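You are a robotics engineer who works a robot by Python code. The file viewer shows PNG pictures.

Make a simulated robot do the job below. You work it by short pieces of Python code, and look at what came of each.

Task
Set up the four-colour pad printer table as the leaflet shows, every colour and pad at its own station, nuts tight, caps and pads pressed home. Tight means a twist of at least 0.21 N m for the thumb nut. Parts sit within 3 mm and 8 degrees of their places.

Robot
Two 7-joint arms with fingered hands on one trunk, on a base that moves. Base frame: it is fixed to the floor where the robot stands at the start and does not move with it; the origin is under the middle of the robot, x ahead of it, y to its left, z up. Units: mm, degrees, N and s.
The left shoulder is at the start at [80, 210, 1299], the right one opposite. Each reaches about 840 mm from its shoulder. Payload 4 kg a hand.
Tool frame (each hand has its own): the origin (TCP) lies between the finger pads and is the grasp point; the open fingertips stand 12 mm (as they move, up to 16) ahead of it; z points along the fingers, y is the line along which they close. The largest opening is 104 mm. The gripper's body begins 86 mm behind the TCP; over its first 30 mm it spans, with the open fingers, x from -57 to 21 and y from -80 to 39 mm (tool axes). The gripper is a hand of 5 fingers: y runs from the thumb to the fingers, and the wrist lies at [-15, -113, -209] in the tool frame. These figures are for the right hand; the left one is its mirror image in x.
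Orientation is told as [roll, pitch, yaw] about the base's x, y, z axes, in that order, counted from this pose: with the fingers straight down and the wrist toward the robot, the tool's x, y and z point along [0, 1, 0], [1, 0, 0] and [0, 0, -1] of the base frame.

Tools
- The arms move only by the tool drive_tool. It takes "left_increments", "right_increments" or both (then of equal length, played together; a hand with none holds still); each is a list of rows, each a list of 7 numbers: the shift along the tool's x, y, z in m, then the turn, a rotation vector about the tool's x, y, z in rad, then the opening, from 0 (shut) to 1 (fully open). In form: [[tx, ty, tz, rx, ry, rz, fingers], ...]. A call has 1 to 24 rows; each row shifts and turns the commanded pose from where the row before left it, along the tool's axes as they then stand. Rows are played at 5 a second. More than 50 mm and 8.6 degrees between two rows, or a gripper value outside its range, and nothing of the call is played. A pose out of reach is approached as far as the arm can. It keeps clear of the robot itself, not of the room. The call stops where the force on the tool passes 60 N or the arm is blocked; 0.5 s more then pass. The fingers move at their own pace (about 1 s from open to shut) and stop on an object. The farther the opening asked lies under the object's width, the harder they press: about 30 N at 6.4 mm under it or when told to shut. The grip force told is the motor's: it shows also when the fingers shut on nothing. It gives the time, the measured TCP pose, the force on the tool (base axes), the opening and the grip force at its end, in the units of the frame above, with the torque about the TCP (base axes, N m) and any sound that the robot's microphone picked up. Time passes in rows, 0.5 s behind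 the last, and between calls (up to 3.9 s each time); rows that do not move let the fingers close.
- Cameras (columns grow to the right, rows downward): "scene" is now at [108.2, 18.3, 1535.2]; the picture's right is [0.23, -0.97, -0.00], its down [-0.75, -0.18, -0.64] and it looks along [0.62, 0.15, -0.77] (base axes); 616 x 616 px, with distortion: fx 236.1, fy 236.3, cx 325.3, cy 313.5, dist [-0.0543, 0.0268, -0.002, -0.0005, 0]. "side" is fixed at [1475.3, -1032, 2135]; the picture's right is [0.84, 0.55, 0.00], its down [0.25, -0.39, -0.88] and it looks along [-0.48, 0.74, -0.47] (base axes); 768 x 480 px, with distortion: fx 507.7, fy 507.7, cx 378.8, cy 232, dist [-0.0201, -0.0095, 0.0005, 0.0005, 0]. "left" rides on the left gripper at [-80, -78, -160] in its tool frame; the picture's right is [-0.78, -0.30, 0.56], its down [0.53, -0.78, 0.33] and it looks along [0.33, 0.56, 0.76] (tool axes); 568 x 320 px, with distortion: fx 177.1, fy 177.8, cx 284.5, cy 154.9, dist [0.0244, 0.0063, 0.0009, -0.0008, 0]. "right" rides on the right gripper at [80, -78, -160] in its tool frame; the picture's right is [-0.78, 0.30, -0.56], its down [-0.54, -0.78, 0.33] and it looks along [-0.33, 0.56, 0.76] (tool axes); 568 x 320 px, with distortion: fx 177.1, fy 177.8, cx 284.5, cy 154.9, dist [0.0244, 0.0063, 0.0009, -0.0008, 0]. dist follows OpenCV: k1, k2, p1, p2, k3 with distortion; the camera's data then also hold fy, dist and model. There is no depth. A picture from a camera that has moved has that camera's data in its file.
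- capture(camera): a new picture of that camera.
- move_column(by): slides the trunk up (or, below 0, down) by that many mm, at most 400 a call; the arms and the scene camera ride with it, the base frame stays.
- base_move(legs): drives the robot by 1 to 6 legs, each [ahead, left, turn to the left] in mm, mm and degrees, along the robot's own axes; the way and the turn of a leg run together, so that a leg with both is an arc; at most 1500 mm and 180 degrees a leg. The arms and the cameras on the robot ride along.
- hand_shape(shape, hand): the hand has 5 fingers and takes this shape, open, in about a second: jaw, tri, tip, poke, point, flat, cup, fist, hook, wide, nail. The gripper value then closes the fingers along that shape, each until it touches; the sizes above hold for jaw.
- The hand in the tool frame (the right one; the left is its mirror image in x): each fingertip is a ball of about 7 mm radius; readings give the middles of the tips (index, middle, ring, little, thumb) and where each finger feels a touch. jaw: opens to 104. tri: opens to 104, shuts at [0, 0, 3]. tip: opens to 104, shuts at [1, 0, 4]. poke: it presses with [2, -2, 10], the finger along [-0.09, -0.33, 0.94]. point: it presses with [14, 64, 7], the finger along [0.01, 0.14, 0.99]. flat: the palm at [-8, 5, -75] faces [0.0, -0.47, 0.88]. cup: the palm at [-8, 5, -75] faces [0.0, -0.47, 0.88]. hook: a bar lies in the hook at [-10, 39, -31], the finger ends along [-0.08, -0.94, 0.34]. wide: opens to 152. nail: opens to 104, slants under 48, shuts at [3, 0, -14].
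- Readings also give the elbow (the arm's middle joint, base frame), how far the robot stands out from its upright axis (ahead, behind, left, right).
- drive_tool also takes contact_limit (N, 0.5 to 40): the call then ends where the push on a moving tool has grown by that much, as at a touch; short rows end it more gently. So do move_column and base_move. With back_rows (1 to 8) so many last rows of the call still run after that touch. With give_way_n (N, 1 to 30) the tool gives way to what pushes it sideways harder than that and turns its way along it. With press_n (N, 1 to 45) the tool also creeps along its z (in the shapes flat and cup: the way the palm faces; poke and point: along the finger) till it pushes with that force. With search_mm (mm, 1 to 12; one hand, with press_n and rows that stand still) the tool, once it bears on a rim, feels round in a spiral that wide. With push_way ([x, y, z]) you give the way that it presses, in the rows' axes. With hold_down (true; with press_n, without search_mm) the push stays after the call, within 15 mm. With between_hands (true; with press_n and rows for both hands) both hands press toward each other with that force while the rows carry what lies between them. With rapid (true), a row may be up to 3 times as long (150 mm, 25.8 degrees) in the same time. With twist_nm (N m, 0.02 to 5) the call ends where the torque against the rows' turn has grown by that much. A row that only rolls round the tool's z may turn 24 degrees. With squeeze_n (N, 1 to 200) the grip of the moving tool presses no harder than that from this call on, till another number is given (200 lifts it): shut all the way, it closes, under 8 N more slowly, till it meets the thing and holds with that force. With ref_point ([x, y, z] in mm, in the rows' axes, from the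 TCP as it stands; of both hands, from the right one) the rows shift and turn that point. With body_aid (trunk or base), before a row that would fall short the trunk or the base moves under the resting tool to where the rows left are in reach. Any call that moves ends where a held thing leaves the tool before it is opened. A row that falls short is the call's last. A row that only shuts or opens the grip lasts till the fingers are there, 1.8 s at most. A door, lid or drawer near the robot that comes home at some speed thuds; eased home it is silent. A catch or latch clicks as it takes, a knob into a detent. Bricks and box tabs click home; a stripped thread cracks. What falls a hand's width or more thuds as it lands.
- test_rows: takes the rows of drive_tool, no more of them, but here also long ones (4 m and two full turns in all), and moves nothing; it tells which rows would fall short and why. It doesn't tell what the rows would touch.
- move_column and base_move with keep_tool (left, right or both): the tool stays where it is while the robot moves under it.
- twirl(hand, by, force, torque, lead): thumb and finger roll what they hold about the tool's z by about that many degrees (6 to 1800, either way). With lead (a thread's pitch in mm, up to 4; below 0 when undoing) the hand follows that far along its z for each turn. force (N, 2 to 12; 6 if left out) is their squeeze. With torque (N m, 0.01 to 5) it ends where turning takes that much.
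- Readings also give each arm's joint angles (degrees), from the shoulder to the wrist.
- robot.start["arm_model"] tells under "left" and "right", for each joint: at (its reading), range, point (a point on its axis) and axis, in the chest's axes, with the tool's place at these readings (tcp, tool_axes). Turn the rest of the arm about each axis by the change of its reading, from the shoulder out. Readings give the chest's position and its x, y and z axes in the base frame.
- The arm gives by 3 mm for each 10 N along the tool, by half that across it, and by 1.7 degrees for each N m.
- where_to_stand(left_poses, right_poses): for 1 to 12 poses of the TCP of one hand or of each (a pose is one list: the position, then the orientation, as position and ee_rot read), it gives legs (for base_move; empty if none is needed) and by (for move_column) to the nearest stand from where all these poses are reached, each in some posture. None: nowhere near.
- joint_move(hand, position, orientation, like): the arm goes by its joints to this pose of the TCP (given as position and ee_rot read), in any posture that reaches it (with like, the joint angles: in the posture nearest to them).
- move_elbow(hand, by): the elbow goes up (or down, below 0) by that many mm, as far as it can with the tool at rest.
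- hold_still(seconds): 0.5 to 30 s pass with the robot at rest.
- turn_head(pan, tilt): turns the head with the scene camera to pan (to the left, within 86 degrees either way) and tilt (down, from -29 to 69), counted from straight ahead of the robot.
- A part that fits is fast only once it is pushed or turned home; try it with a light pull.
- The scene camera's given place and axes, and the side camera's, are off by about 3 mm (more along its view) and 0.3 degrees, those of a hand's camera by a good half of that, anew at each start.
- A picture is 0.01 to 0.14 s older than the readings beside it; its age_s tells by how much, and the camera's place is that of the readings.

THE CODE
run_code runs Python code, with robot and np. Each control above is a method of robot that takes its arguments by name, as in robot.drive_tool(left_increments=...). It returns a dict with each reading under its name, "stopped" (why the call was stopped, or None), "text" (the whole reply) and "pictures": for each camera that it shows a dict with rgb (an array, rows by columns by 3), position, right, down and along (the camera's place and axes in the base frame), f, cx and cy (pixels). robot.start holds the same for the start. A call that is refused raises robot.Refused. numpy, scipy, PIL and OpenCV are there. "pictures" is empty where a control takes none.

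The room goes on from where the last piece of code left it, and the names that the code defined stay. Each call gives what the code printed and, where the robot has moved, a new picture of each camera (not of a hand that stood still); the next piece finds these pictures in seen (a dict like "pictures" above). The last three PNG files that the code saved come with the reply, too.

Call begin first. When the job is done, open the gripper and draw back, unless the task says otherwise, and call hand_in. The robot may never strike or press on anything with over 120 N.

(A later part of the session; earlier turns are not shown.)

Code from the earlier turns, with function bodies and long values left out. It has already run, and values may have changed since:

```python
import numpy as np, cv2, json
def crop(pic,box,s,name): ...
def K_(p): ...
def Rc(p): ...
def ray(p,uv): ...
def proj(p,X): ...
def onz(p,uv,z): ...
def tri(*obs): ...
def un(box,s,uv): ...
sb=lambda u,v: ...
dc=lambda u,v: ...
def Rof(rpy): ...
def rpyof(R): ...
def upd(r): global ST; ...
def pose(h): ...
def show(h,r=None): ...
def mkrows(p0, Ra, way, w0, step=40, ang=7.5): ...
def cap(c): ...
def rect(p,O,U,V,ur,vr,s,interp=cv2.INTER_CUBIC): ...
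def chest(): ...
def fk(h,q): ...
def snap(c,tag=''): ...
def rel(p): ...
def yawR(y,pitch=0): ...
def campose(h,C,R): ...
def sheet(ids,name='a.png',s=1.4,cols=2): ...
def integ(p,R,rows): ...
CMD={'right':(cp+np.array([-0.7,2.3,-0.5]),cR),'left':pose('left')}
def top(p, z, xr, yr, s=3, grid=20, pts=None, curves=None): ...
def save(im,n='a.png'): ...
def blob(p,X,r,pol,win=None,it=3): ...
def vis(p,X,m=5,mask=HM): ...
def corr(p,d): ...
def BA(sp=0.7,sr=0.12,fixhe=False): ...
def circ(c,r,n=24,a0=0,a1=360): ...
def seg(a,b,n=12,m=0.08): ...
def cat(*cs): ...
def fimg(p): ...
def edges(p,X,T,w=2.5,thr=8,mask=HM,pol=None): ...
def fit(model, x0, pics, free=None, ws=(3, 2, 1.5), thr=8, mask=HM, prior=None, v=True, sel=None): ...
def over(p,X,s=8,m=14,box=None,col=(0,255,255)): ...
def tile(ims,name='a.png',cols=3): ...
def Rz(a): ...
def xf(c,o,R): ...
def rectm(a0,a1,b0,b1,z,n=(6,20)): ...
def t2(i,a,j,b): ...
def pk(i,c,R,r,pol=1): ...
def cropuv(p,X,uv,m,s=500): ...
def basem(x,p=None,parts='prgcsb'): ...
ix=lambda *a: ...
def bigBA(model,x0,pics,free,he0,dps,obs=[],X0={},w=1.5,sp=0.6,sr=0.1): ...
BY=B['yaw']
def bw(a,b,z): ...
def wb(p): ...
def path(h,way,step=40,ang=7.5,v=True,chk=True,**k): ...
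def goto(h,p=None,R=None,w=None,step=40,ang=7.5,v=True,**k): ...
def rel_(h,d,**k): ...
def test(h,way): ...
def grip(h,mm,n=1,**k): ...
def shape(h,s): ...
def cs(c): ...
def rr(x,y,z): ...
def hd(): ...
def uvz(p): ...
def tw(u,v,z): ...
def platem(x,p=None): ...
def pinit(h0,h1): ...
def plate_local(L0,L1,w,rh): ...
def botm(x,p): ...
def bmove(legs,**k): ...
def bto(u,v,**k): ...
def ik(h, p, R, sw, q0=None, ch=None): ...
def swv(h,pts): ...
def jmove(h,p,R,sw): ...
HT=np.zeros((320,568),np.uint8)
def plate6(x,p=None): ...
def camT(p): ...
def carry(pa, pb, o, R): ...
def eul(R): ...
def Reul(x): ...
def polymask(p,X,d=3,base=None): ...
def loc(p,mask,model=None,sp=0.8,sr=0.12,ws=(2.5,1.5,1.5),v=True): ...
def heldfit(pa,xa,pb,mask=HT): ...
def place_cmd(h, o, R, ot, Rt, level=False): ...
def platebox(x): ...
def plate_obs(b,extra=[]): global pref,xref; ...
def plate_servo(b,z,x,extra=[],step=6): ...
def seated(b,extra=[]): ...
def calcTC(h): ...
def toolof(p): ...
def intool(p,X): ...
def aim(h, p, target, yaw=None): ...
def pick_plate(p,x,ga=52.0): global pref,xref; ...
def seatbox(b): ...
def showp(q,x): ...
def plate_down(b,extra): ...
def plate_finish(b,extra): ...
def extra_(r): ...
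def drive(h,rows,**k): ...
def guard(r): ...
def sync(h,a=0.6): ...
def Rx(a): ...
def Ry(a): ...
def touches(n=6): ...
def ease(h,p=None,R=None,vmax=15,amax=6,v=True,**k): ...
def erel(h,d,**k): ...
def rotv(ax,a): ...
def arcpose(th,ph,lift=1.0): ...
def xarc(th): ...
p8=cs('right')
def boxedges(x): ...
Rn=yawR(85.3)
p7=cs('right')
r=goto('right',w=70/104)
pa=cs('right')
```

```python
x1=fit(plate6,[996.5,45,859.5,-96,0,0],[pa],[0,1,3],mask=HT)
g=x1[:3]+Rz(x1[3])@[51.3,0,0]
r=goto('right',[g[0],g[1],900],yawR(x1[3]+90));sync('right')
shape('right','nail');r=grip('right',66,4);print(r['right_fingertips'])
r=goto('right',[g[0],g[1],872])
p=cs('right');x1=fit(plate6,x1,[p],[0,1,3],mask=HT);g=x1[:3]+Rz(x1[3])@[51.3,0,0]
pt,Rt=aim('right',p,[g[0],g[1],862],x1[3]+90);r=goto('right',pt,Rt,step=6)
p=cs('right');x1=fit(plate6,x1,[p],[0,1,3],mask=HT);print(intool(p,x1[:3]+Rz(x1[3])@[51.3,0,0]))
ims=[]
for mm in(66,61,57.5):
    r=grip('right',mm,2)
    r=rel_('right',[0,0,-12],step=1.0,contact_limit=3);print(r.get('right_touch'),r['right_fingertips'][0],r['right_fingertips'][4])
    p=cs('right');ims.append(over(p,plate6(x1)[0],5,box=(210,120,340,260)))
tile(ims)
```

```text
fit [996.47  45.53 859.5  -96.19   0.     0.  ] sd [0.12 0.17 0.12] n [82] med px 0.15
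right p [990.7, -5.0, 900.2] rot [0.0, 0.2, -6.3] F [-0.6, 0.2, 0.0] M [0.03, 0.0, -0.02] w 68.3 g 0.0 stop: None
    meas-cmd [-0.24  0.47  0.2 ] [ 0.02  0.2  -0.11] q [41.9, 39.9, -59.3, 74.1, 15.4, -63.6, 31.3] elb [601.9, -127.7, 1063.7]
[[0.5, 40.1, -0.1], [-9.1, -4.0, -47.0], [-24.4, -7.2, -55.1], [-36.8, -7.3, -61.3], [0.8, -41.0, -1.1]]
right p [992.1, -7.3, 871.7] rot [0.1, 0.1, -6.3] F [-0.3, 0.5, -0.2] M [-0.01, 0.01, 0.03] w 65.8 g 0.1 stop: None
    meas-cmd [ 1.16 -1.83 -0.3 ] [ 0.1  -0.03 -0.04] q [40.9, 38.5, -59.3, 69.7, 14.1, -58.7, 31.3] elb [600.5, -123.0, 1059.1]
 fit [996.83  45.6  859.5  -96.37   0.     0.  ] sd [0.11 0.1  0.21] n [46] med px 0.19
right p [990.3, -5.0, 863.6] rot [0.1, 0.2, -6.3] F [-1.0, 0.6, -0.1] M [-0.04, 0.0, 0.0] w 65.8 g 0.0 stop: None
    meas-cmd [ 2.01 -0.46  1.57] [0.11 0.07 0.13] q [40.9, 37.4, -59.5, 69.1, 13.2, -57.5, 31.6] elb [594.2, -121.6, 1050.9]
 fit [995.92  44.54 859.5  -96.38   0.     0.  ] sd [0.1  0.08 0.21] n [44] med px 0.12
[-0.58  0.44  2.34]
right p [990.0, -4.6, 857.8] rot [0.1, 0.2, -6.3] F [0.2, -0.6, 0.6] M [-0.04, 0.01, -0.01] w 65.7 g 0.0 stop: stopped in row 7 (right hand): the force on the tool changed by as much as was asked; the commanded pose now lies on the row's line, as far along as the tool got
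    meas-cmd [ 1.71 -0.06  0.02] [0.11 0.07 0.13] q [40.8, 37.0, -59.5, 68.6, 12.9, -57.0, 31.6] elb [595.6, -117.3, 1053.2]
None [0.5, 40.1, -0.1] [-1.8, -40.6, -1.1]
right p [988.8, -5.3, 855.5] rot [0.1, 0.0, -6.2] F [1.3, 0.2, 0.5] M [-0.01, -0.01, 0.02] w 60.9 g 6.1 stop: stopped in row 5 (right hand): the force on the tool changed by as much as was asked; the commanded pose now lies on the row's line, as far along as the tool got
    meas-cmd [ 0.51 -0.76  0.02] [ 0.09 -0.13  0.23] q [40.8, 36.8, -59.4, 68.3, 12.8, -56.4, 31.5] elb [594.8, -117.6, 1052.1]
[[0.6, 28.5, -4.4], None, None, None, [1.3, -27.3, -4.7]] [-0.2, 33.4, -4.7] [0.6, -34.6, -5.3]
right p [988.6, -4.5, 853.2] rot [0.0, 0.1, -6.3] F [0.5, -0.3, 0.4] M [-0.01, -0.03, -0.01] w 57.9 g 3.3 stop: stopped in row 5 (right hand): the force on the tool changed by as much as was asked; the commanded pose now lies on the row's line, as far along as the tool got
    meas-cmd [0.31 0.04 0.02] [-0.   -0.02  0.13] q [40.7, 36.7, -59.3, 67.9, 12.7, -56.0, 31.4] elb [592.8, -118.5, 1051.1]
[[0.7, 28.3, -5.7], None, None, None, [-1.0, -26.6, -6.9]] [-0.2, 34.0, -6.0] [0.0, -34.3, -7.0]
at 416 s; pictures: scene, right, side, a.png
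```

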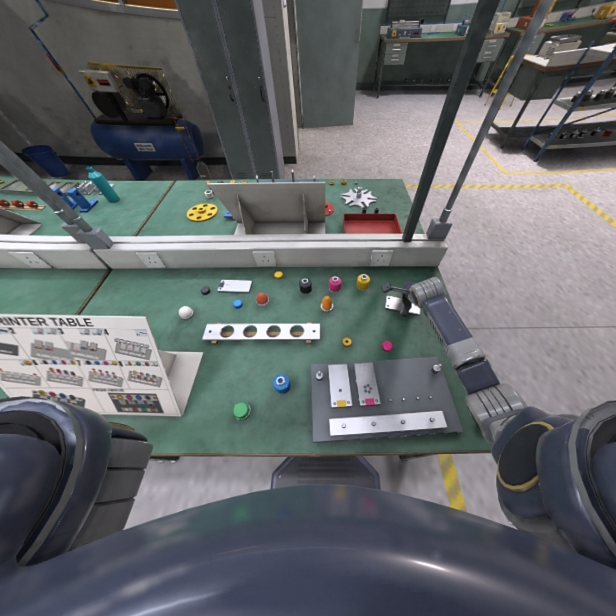

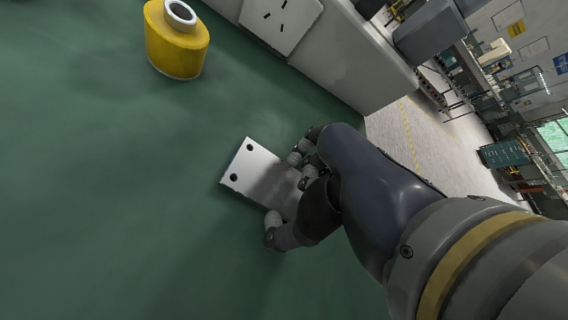

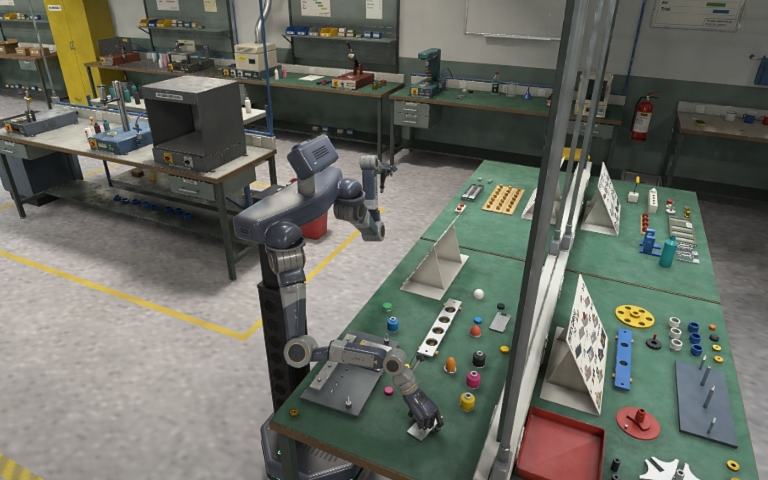

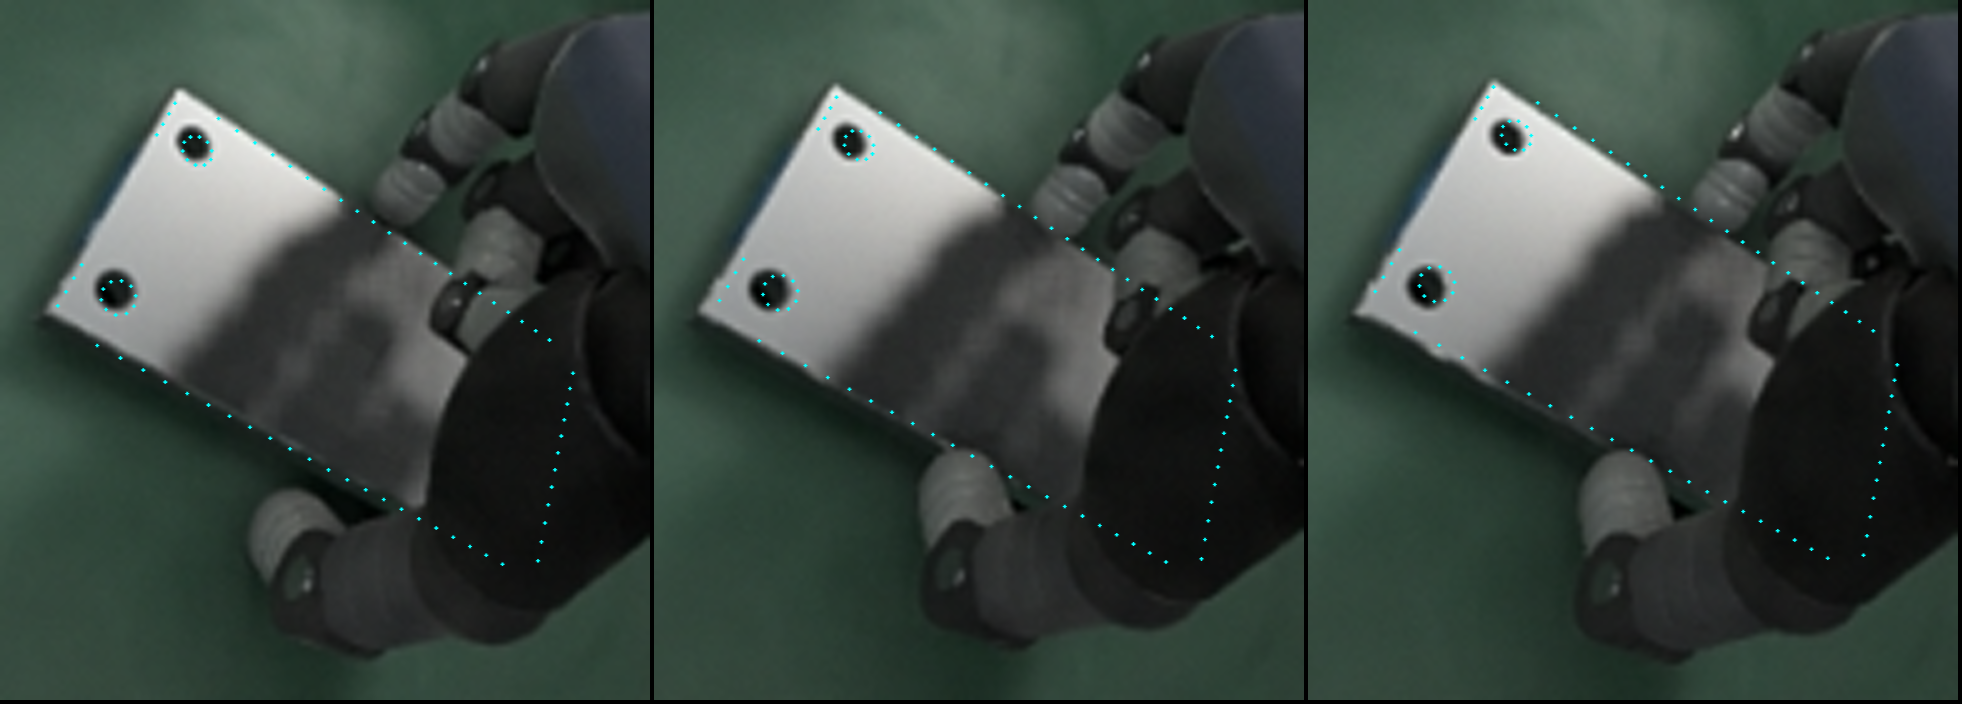

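```python
for k in range(4):
    r=rel_('right',[0,0,-1.5],step=0.75,v=False);t=r['right_fingertips']
    print(r['right_position'],r['right_force'],r['right_moment'],r['right_width'],r['right_grip_force'],r.get('right_touch'),t[0],t[4],'tip z',r['right_position'][2]-t[0][2],r['right_position'][2]-t[4][2])
    if r['right_force'][2]>9: break
p=cs('right');tile([over(p,plate6(x1)[0],6,box=(210,120,340,260))])
```

```text
[989.2, -5.9, 851.8] [0.2, 0.0, 1.2] [0.04, 0.0, -0.01] 57.7 0.0 [None, None, None, None, [-4.3, -35.3, 1.6]] [-0.5, 36.4, -6.5] [0.1, -36.5, -7.6] tip z 858.3 859.4
[990.8, -4.1, 850.0] [0.3, -0.1, 2.7] [-0.01, 0.07, -0.02] 56.4 0.1 [None, None, None, None, [-3.8, -34.4, 0.6]] [0.1, 36.4, -6.5] [0.7, -35.8, -7.9] tip z 856.5 857.9
[989.0, -6.0, 851.7] [0.6, -0.8, 5.3] [-0.02, 0.11, 0.02] 57.5 0.0 [[3.6, 34.9, 2.6], None, None, None, [-3.8, -34.6, 0.4]] [0.2, 35.3, -6.9] [-0.5, -37.1, -7.3] tip z 858.6 859.0
[989.4, -6.1, 851.7] [-0.6, 0.5, 9.2] [-0.03, 0.22, 0.02] 57.3 0.0 [[2.7, 33.8, 2.1], None, None, None, [-3.3, -35.0, 2.3]] [0.2, 35.3, -6.9] [-0.5, -37.1, -7.3] tip z 858.6 859.0
at 421 s; pictures: scene, side, a.png
```

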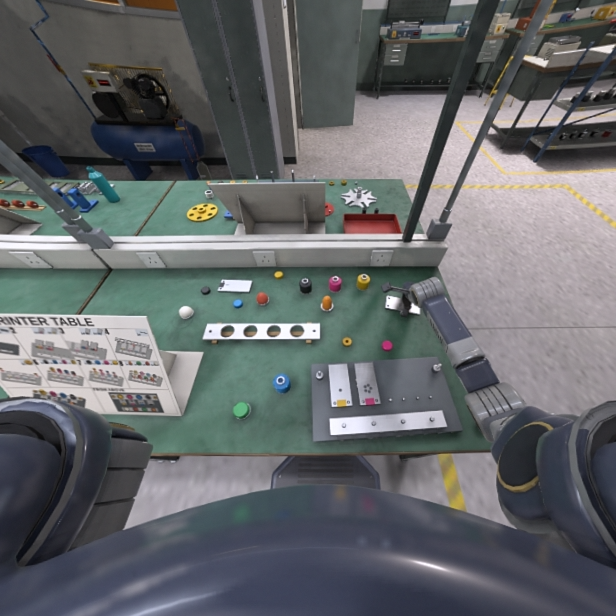

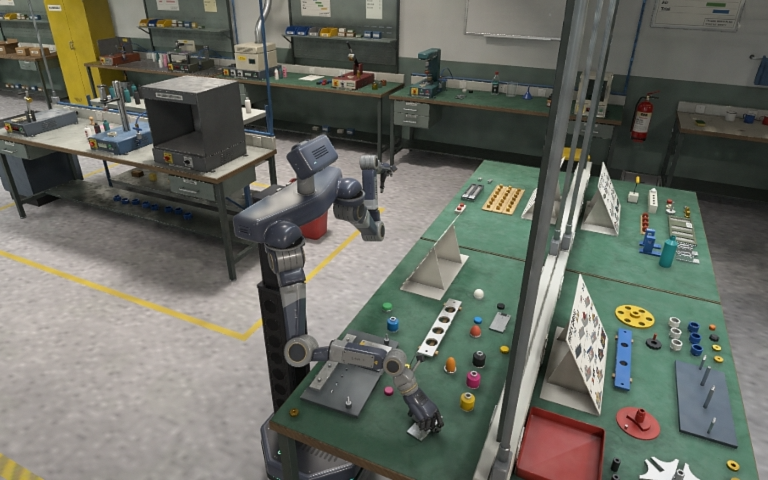

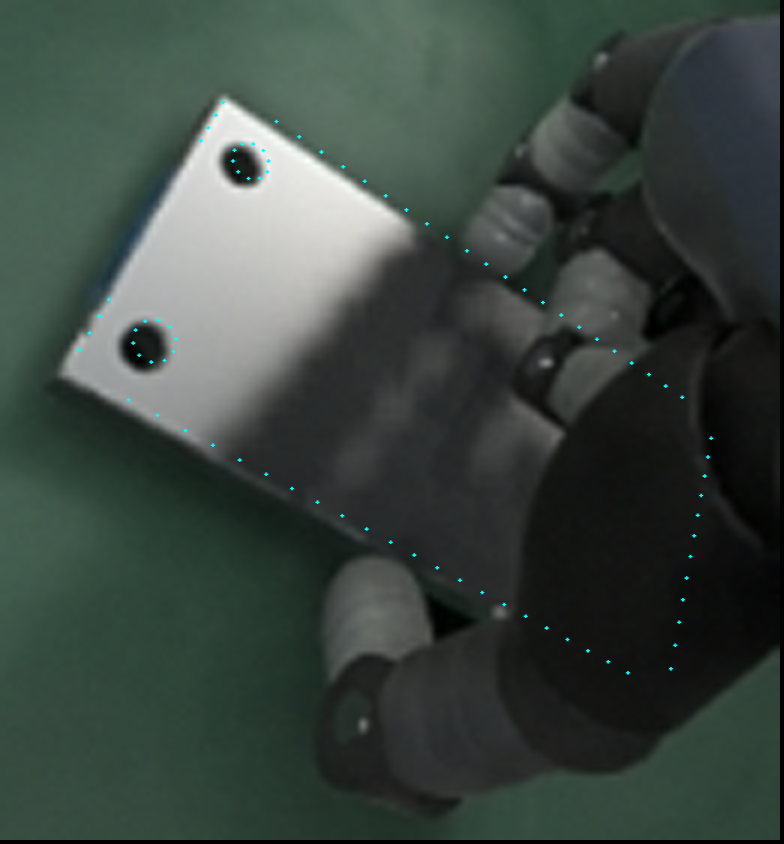

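```python
r=grip('right',0,5,squeeze_n=20);show('right');print(r.get('right_touch'),r['right_fingertips'][0],r['right_fingertips'][4])
p5=cs('right')
r=rel_('right',[0,0,10],step=2);print(r.get('right_touch'),r['right_fingertips'][0],r['right_fingertips'][4])
p6=cs('right')
HN=np.zeros((320,568),np.uint8)
cv2.fillPoly(HN,[np.array([(280,160),(295,128),(345,118),(392,153),(440,195),(568,210),(568,320),(383,320),(378,280),(343,237),(335,220),(296,256),(258,256),(258,206),(292,203),(292,178)])],1)
def freefit(p,x,mask,pr=[3,3,3,3,3,3]):
    x=fit(plate6,x,[p],mask=mask,prior=pr,ws=(5,3,2,1.5));c=x[:3]+Reul(x)@[51,0,0];print('   centre of top in tool',intool(p,c));return x
x5=freefit(p5,x1+[0,0,2,0,0,0],HN);o,R=carry(p5,p6,x5[:3],Reul(x5));x6=freefit(p6,np.r_[o,eul(R)],HN)
tile([over(p5,plate6(x5)[0],6,box=(210,120,340,260)),over(p6,plate6(x6)[0],6,box=(210,120,340,260))])
```

```text
right p [989.0, -5.0, 847.5] rot [0.1, -0.1, -6.3] F [1.6, -0.3, 3.2] M [0.02, -0.03, -0.06] w 53.4 g 20.4 stop: None
[[1.2, 29.0, -9.3], None, None, None, [0.5, -28.7, -10.2]] [-0.1, 31.9, -9.5] [-0.3, -31.5, -10.7]
right p [988.1, -5.1, 858.4] rot [0.1, 0.0, -6.3] F [1.0, -0.2, -3.6] M [-0.05, 0.0, 0.02] w 53.9 g 20.0 stop: None
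    meas-cmd [-0.19 -0.56  1.22] [ 0.09 -0.13  0.13] q [40.9, 36.5, -59.0, 68.9, 12.5, -56.9, 31.2] elb [591.7, -118.8, 1052.1]
[[1.6, 27.9, -10.1], None, None, None, [0.9, -27.8, -9.7]] [1.1, 31.9, -9.6] [-0.4, -32.9, -10.0]
 fit [995.59  45.54 858.34 -96.38   0.95   0.98] sd [0.77 0.38 1.73 0.37 1.35 1.33] n [44] med px 0.20
   centre of top in tool [ 0.65  0.27 -9.9 ]
 fit [993.78  46.75 868.52 -96.16   0.83   1.46] sd [0.59 0.28 1.31 0.32 1.1  1.05] n [44] med px 0.09
   centre of top in tool [ 1.03 -0.52 -9.99]
at 427 s; pictures: scene, right, side, a.png
```

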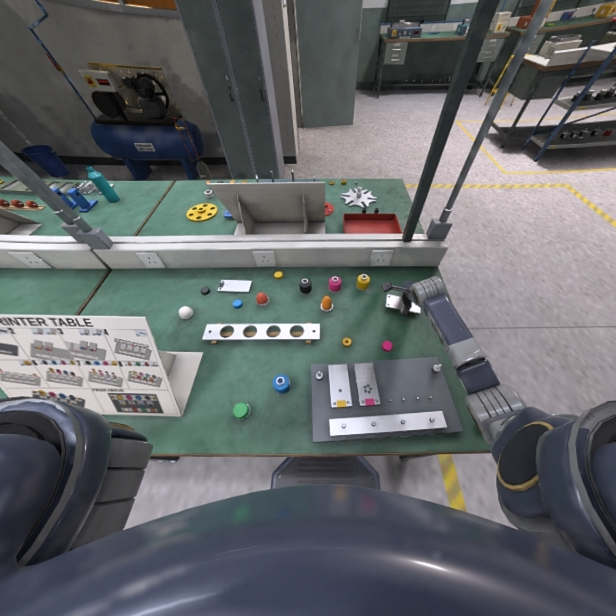

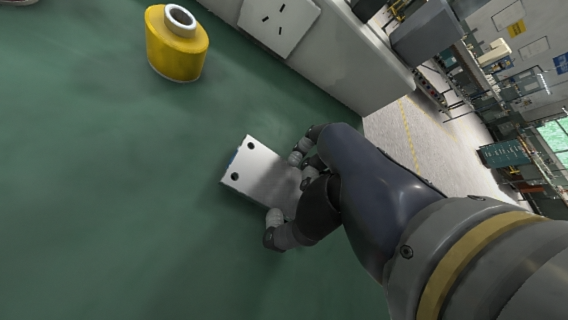

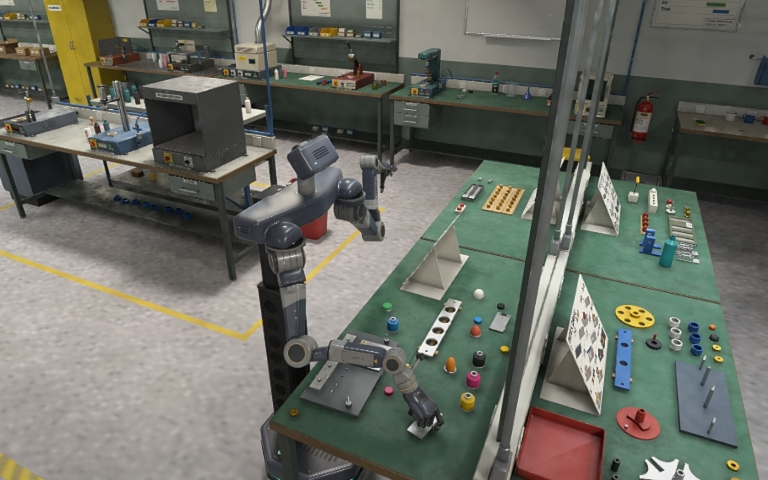

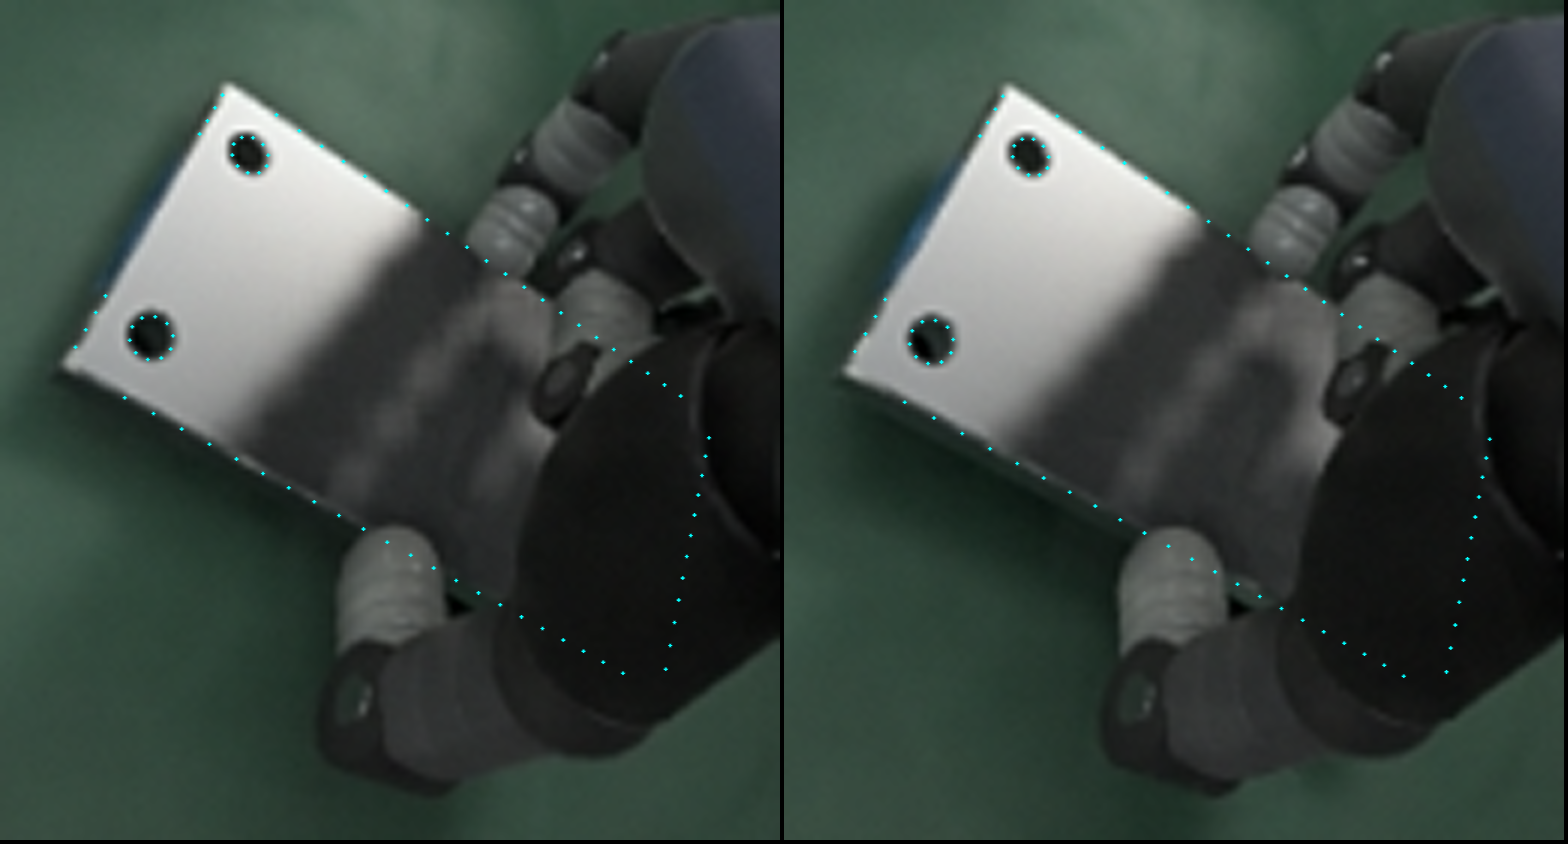

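```python
c0=CMD['right'][0].copy()
r=ease('right',[935,-25,c0[2]-4],yawR(0),vmax=10)
r=rel_('right',[0,0,-5],step=1.5)
r=grip('right',70,4)
r=rel_('right',[0,0,45],step=10)
shape('right','tip');r=grip('right',66,3);sync('right')
p=cs('right');x1=fit(plate6,[936,27,859.5,-90,0,0],[p],[0,1,3],mask=HT,ws=(6,4,2,1.5))
AP=102.
g=x1[:3]+Rz(x1[3])@[AP,0,0]
r=goto('right',[g[0],g[1],885],yawR(x1[3]+90)@Rx(-0.3))
p=cs('right');x1=fit(plate6,x1,[p],[0,1,3],mask=HT);g=x1[:3]+Rz(x1[3])@[AP,0,0]
pt,Rt=aim('right',p,[g[0],g[1],869],x1[3]+90);r=guard(goto('right',pt,Rt,step=6,contact_limit=5))
p=cs('right');x1=fit(plate6,x1,[p],[0,1,3],mask=HT);print(intool(p,x1[:3]+Rz(x1[3])@[AP,0,0]))
tile([over(p,plate6(x1)[0],5,box=(130,70,370,260))])
```

```text
right p [936.4, -26.5, 853.4] rot [-0.2, 0.0, 0.1] F [-0.2, -0.7, -5.0] M [0.03, -0.04, 0.02] w 54.3 g 20.1 stop: None
    meas-cmd [ 1.4  -1.5   0.22] [-0.2 -0.   0.1] q [55.8, 27.0, -62.9, 80.6, 14.7, -57.4, 15.2] elb [532.5, -117.3, 1027.1]
right p [936.1, -25.1, 848.3] rot [-0.2, 0.0, 0.1] F [-0.8, -0.3, -1.8] M [0.01, 0.04, 0.01] w 54.1 g 20.2 stop: None
    meas-cmd [ 1.1  -0.1   0.12] [-0.2 -0.   0.1] q [56.0, 27.3, -63.9, 79.9, 14.8, -56.6, 15.9] elb [531.8, -122.0, 1027.3]
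right p [935.8, -25.3, 892.4] rot [0.0, -0.2, 0.2] F [-0.8, -0.7, 0.5] M [0.03, -0.01, -0.01] w 70.8 g 0.0 stop: None
    meas-cmd [ 0.8  -0.3  -0.78] [ 0.  -0.2  0.2] q [56.1, 29.3, -62.0, 86.3, 16.5, -63.8, 15.9] elb [536.8, -124.0, 1032.1]
 fit [945.27  26.08 859.5  -91.28   0.     0.  ] sd [0.11 0.17 0.18] n [55] med px 0.14
right p [944.2, -77.5, 885.7] rot [0.1, -0.5, -1.1] F [0.0, -0.1, -1.4] M [-0.03, -0.01, 0.02] w 68.0 g 0.0 stop: None
    meas-cmd [ 1.2  -1.61  0.7 ] [ 0.1  -0.2   0.18] q [60.4, 31.7, -61.1, 81.7, 21.6, -60.3, 10.0] elb [535.9, -138.2, 1038.0]
 fit [944.2   26.48 859.5  -91.5    0.     0.  ] sd [0.1  0.12 0.13] n [78] med px 0.21
right p [940.7, -73.7, 867.5] rot [0.0, -0.3, -1.5] F [0.4, 0.6, -0.2] M [0.02, 0.0, -0.02] w 68.0 g 0.1 stop: None
    meas-cmd [ 0.3   0.72 -0.41] [-0.   -0.    0.16] q [60.6, 29.5, -61.5, 80.2, 19.7, -57.8, 10.1] elb [529.2, -132.2, 1032.9]
 fit [944.72  26.63 859.5  -91.46   0.     0.  ] sd [0.1  0.1  0.14] n [72] med px 0.22
[-0.63  0.81  7.84]
at 442 s; pictures: scene, right, side, a.png
```

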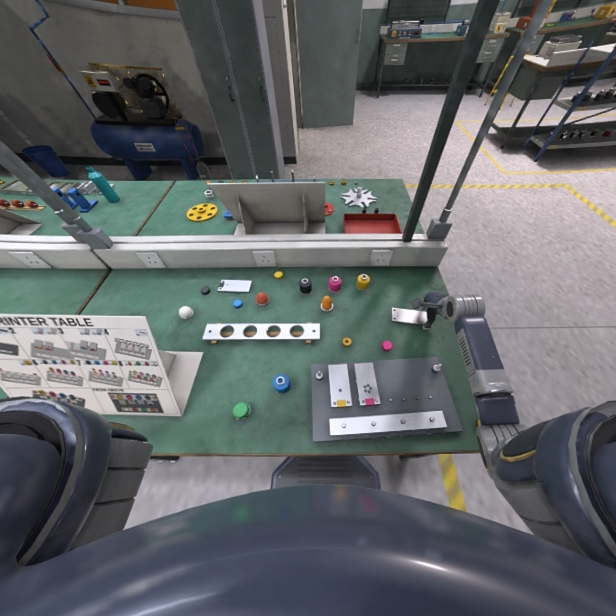

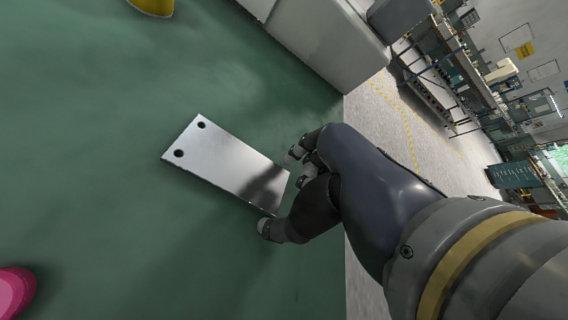

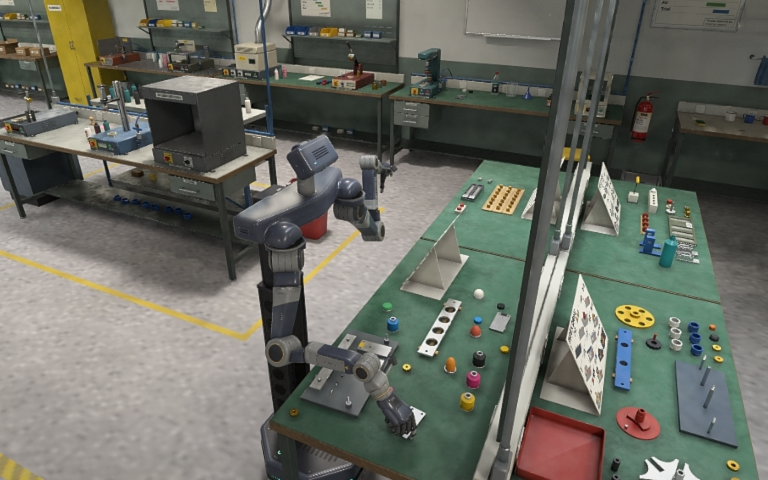

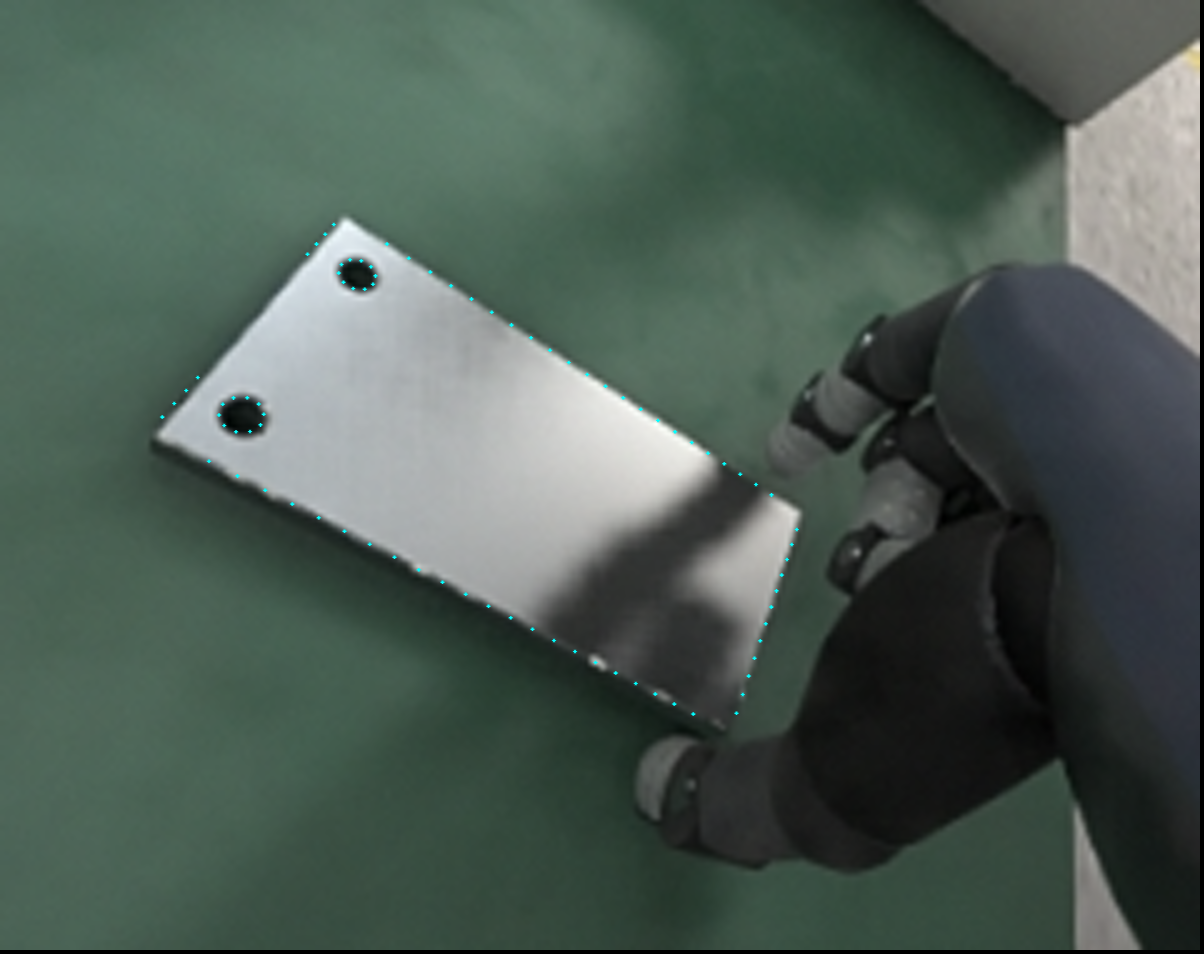

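```python
xf_=fit(plate6,x1,[p],[0,1,2,3],mask=HT);print('top in tool',intool(p,xf_[:3]+Rz(xf_[3])@[AP,0,0]),toolof(p)[0])
x1=xf_;g=x1[:3]+Rz(x1[3])@[AP,0,0]
r=grip('right',61,2)
pt,Rt=aim('right',p,[g[0],g[1],857]);r=goto('right',pt,Rt,step=1.0,contact_limit=3);print(r.get('right_touch'))
r=rel_('right',[0,0,-2.0],step=1.0);print(r.get('right_touch'))
p4=cs('right');xf_=fit(plate6,x1,[p4],[0,1,2,3],mask=HT);print('top in tool at touch',intool(p4,xf_[:3]+Rz(xf_[3])@[AP,0,0]),toolof(p4)[0])
pA,RA=CMD['right'];pA=pA.copy();pA[2]=pose('right')[0][2]-0.3
dirv=-(Rz(x1[3])@[1,0,0]);axv=np.cross([0,0,1],dirv)
pinch=pA+RA@[0,0,3.7];Lp=AP+9;TH=9.
piv=pinch+dirv*Lp;piv[2]=850.
def arcpose(th,ph,dz=0):
    if th<=90: c=piv+rotv(axv,th)@(pinch-piv)
    else:
        c90=piv+rotv(axv,90)@(pinch-piv);p2=piv+dirv*TH;c=p2+rotv(axv,th-90)@(c90-p2)
    R=rotv(axv,ph)@RA
    return (c+[0,0,dz]-R@[0,0,3.7],R,None,50)
ths=[1,3,7,12,18,25,32,39,46,53,60,67,74,81,88,95,102,109,116,123,130,137,144,151,158,164,169,173,176]
phs=np.interp(ths,[0,25,60,110,176],[0,15,15,0,0])
dzs=np.interp(ths,[0,30,55,75,110,135,176],[0,0.5,0,-2.5,-2.5,0,0])
way=[arcpose(t,f,d) for t,f,d in zip(ths,phs,dzs)]
print(way[-1][0]);test('right',way[::2])
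```

```text
fit [945.04  26.06 858.28 -91.03   0.     0.  ] sd [0.15 0.08 0.23 0.13] n [73] med px 0.16
top in tool [-1.2   1.91  9.07] [941.26 -74.69 867.34]
right p [942.3, -75.2, 862.2] rot [0.0, -0.3, -1.5] F [-0.1, -0.3, 0.7] M [0.0, 0.05, -0.01] w 62.8 g 0.0 stop: stopped in row 10 (right hand): the force on the tool changed by as much as was asked; the commanded pose now lies on the row's line, as far along as the tool got
    meas-cmd [ 0.79 -0.08  0.17] [-0.   -0.    0.16] q [60.1, 29.6, -61.3, 78.9, 19.8, -56.7, 9.9] elb [533.3, -131.1, 1034.6]
[None, None, None, None, [4.1, -43.1, 11.9]]
right p [942.3, -75.1, 862.2] rot [0.0, -0.3, -1.6] F [-0.2, 0.2, 2.5] M [0.02, 0.15, -0.01] w 62.8 g 0.1 stop: None
    meas-cmd [0.79 0.02 2.17] [ 0.   -0.    0.06] q [60.1, 29.6, -61.3, 78.9, 19.7, -56.7, 10.0] elb [533.3, -131.1, 1034.6]
[None, None, None, None, [4.7, -42.4, 11.5]]
 fit [943.45  26.31 858.7  -91.31   0.     0.  ] sd [0.13 0.07 0.21 0.13] n [73] med px 0.12
top in tool at touch [-0.54 -0.27  3.47] [941.36 -75.14 862.18]
[945.65 155.52 862.24]
every row is in reach
right fingertips at the last pose, as now bent (base frame): [[984.0, 155.0, 859.0], [941.0, 147.0, 910.0], [938.0, 131.0, 918.0], [936.0, 119.0, 925.0], [908.0, 157.0, 860.0]]
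at 449 s; pictures: scene, right, side
```

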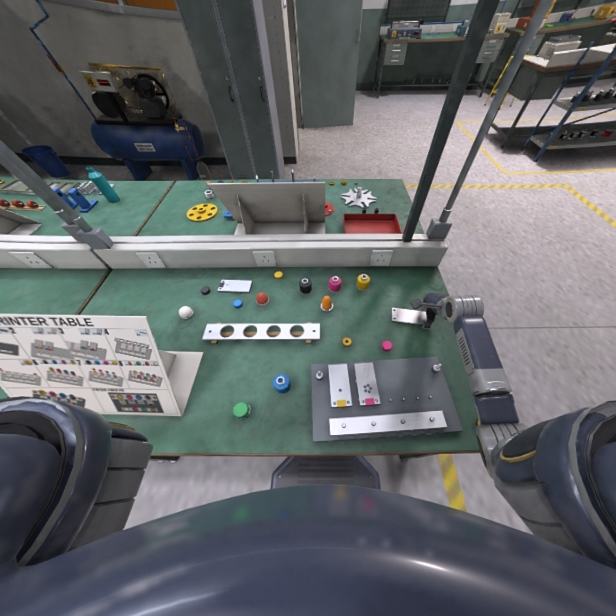

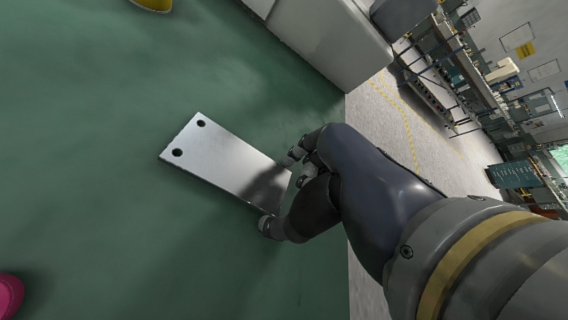

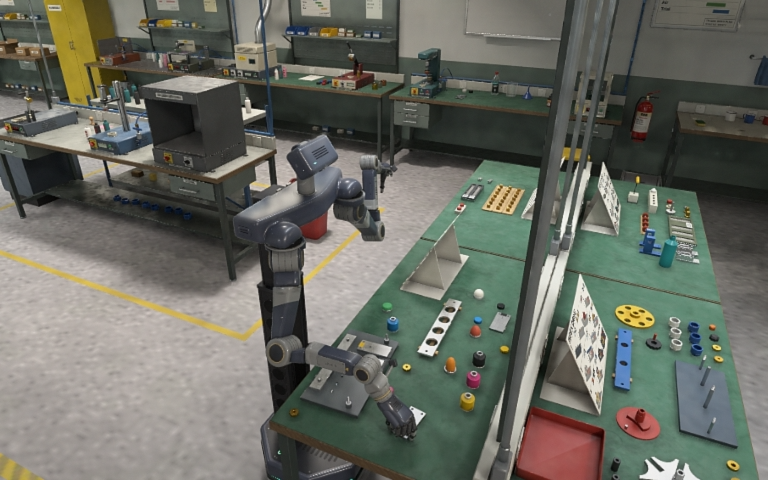

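```python
r=rel_('right',[0,0,-1.8],step=1.0,v=False)
r=grip('right',0,3,squeeze_n=20);show('right');print(r.get('right_touch'))
r=path('right',way[:17]);print(r.get('right_touch'))
p6=cs('right')
r=path('right',way[17:]);print(r.get('right_touch'))
p7=cs('right')
tile([over(p,[[0,0,0]],3,box=(130,70,400,300)) for p in(p6,p7)])
```

```text
right p [941.8, -75.4, 862.1] rot [0.1, -0.3, -1.6] F [-0.5, -0.2, 7.2] M [0.07, 0.15, -0.03] w 47.3 g 20.2 stop: None
[[1.2, 27.0, 4.8], None, None, None, [0.6, -30.7, 4.5]]
right p [944.1, 67.6, 961.5] rot [-2.2, -0.2, -1.3] F [-1.2, 1.0, 3.5] M [-0.06, -0.04, -0.02] w 46.9 g 20.1 stop: None
    meas-cmd [0.03 0.29 1.56] [0.2  0.12 0.35] q [35.4, 38.0, -57.5, 90.0, 10.4, -79.6, 33.9] elb [609.5, -107.1, 1053.7]
[[1.4, 28.0, 4.0], None, None, None, [0.6, -27.5, 2.5]]
right p [946.9, 155.4, 862.2] rot [0.2, 0.0, -1.4] F [0.8, -1.0, -3.2] M [-0.09, -0.05, 0.02] w 46.9 g 20.1 stop: None
    meas-cmd [ 1.25 -0.12 -0.04] [0.21 0.29 0.26] q [21.0, 34.3, -59.3, 73.1, 2.2, -65.4, 48.5] elb [613.8, -65.3, 1045.6]
[[0.6, 27.5, 3.9], None, None, None, [1.9, -28.6, 3.3]]
at 460 s; pictures: scene, right, side, a.png
```

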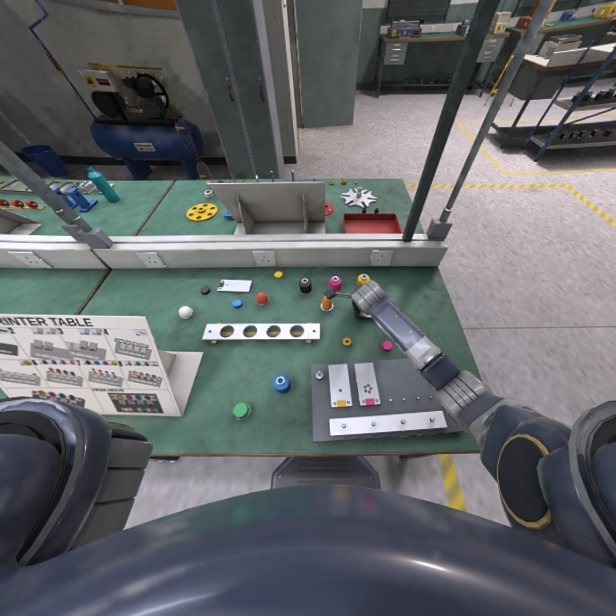

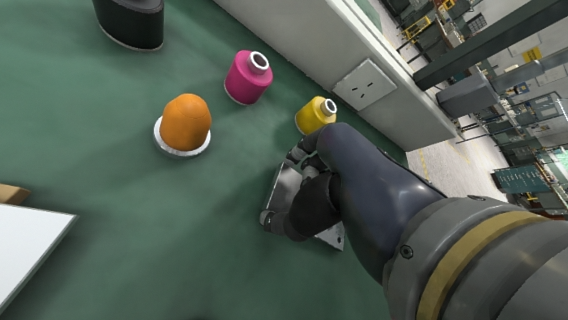

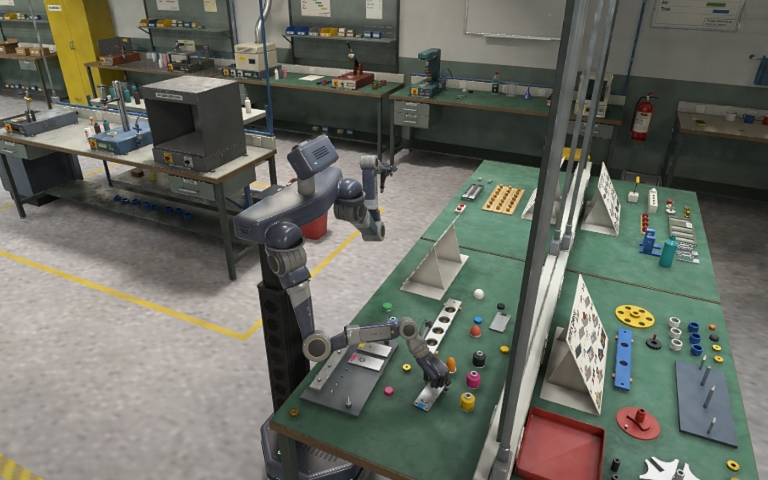

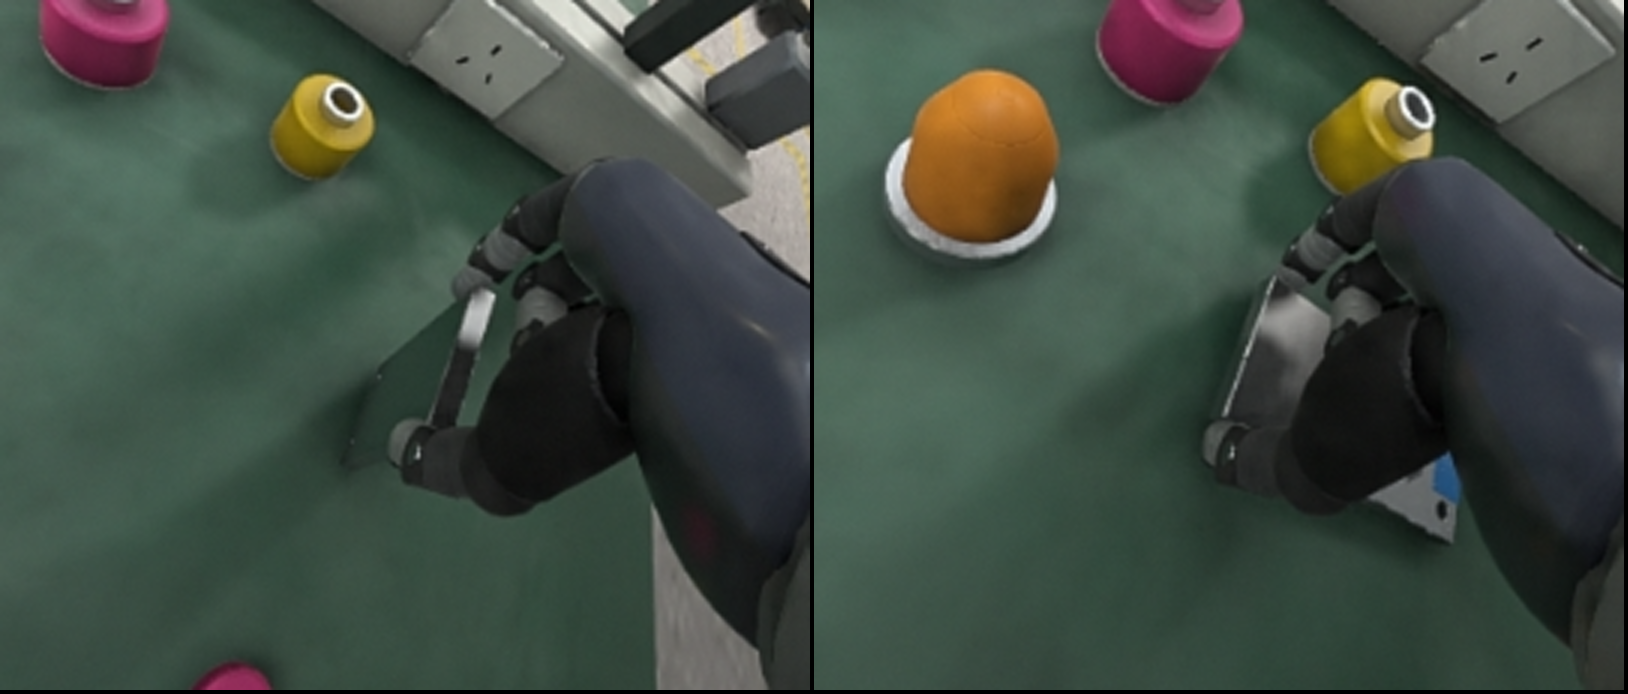

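```python
r=ease('right',[938,25,863],vmax=14);print(r.get('right_touch'))
t=bw(256,-135,863)
r=ease('right',t,yawR(BY-90),amax=6);print(r.get('right_touch'))
r=rel_('right',[0,0,-1.5],v=False)
r=grip('right',70,4)
r=rel_('right',[0,0,70],step=15)
r=goto('right',[900,-20,960],yawR(10));r=goto('right',bw(196,-135,930),yawR(BY+90));sync('right')
shape('right','tri');r=grip('right',66,3)
p=cs('right');x1=fit(plate6,[*bw(154,-135,859),BY,0,0],[p],[0,1,3],mask=HT,ws=(7,4,2,1.5))
tile([over(p,plate6(x1)[0],5,box=(130,70,370,260))]);print(wb(x1[:3]))
```

```text
right p [937.7, 24.6, 863.6] rot [0.2, -0.2, -1.8] F [1.0, 0.0, -2.0] M [-0.07, -0.02, 0.0] w 47.0 g 20.1 stop: None
    meas-cmd [-0.3 -0.4  0.6] [ 0.2   0.09 -0.14] q [46.5, 27.0, -61.2, 82.0, 7.9, -61.2, 26.5] elb [546.5, -103.6, 1025.3]
[[0.6, 27.9, 4.1], None, None, None, [0.2, -28.1, 3.7]]
right p [918.8, -16.4, 863.1] rot [0.1, 0.0, -79.2] F [-0.6, -1.3, -2.4] M [-0.05, 0.04, 0.1] w 45.4 g 20.6 stop: None
    meas-cmd [ 0.29 -0.74  0.1 ] [ 0.02 -0.1   0.07] q [18.2, 35.9, -43.7, 64.2, -12.2, -101.1, 102.4] elb [620.4, -54.8, 1046.2]
[[-1.8, 28.1, 4.6], None, None, None, [0.3, -27.5, 2.8]]
right p [918.8, -14.8, 930.5] rot [0.2, 0.0, -79.2] F [-0.1, -0.3, -0.9] M [0.04, 0.0, 0.0] w 71.7 g 0.0 stop: None
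    meas-cmd [ 0.29  0.86 -1.  ] [ 0.04 -0.2   0.07] q [18.4, 39.5, -41.7, 72.6, -12.1, -111.2, 97.1] elb [631.6, -55.7, 1057.8]
right p [900.1, -19.0, 961.4] rot [-0.1, 0.0, 10.3] F [-0.2, 0.2, 0.3] M [-0.01, 0.0, -0.04] w 71.7 g 0.0 stop: None
    meas-cmd [0.1 1.  1.4] [-0.1  -0.02  0.3 ] q [58.6, 29.4, -57.0, 99.9, 24.7, -77.4, 3.2] elb [532.5, -129.2, 1032.6]
right p [860.0, -27.0, 930.1] rot [-0.4, 0.0, 101.0] F [0.2, 0.0, -0.7] M [-0.01, 0.02, 0.01] w 71.7 g 0.0 stop: None
    meas-cmd [ 0.44 -0.17  0.1 ] [ 0.08 -0.39  0.27] q [54.0, 49.7, -60.0, 66.7, 78.9, -96.9, -90.9] elb [598.8, -183.5, 1099.5]
 fit [818.8  -36.07 859.    12.1    0.     0.  ] sd [0.1  0.1  0.13] n [61] med px 0.07
[ 154.23 -136.5   859.  ]
at 483 s; pictures: scene, right, side, a.png
```

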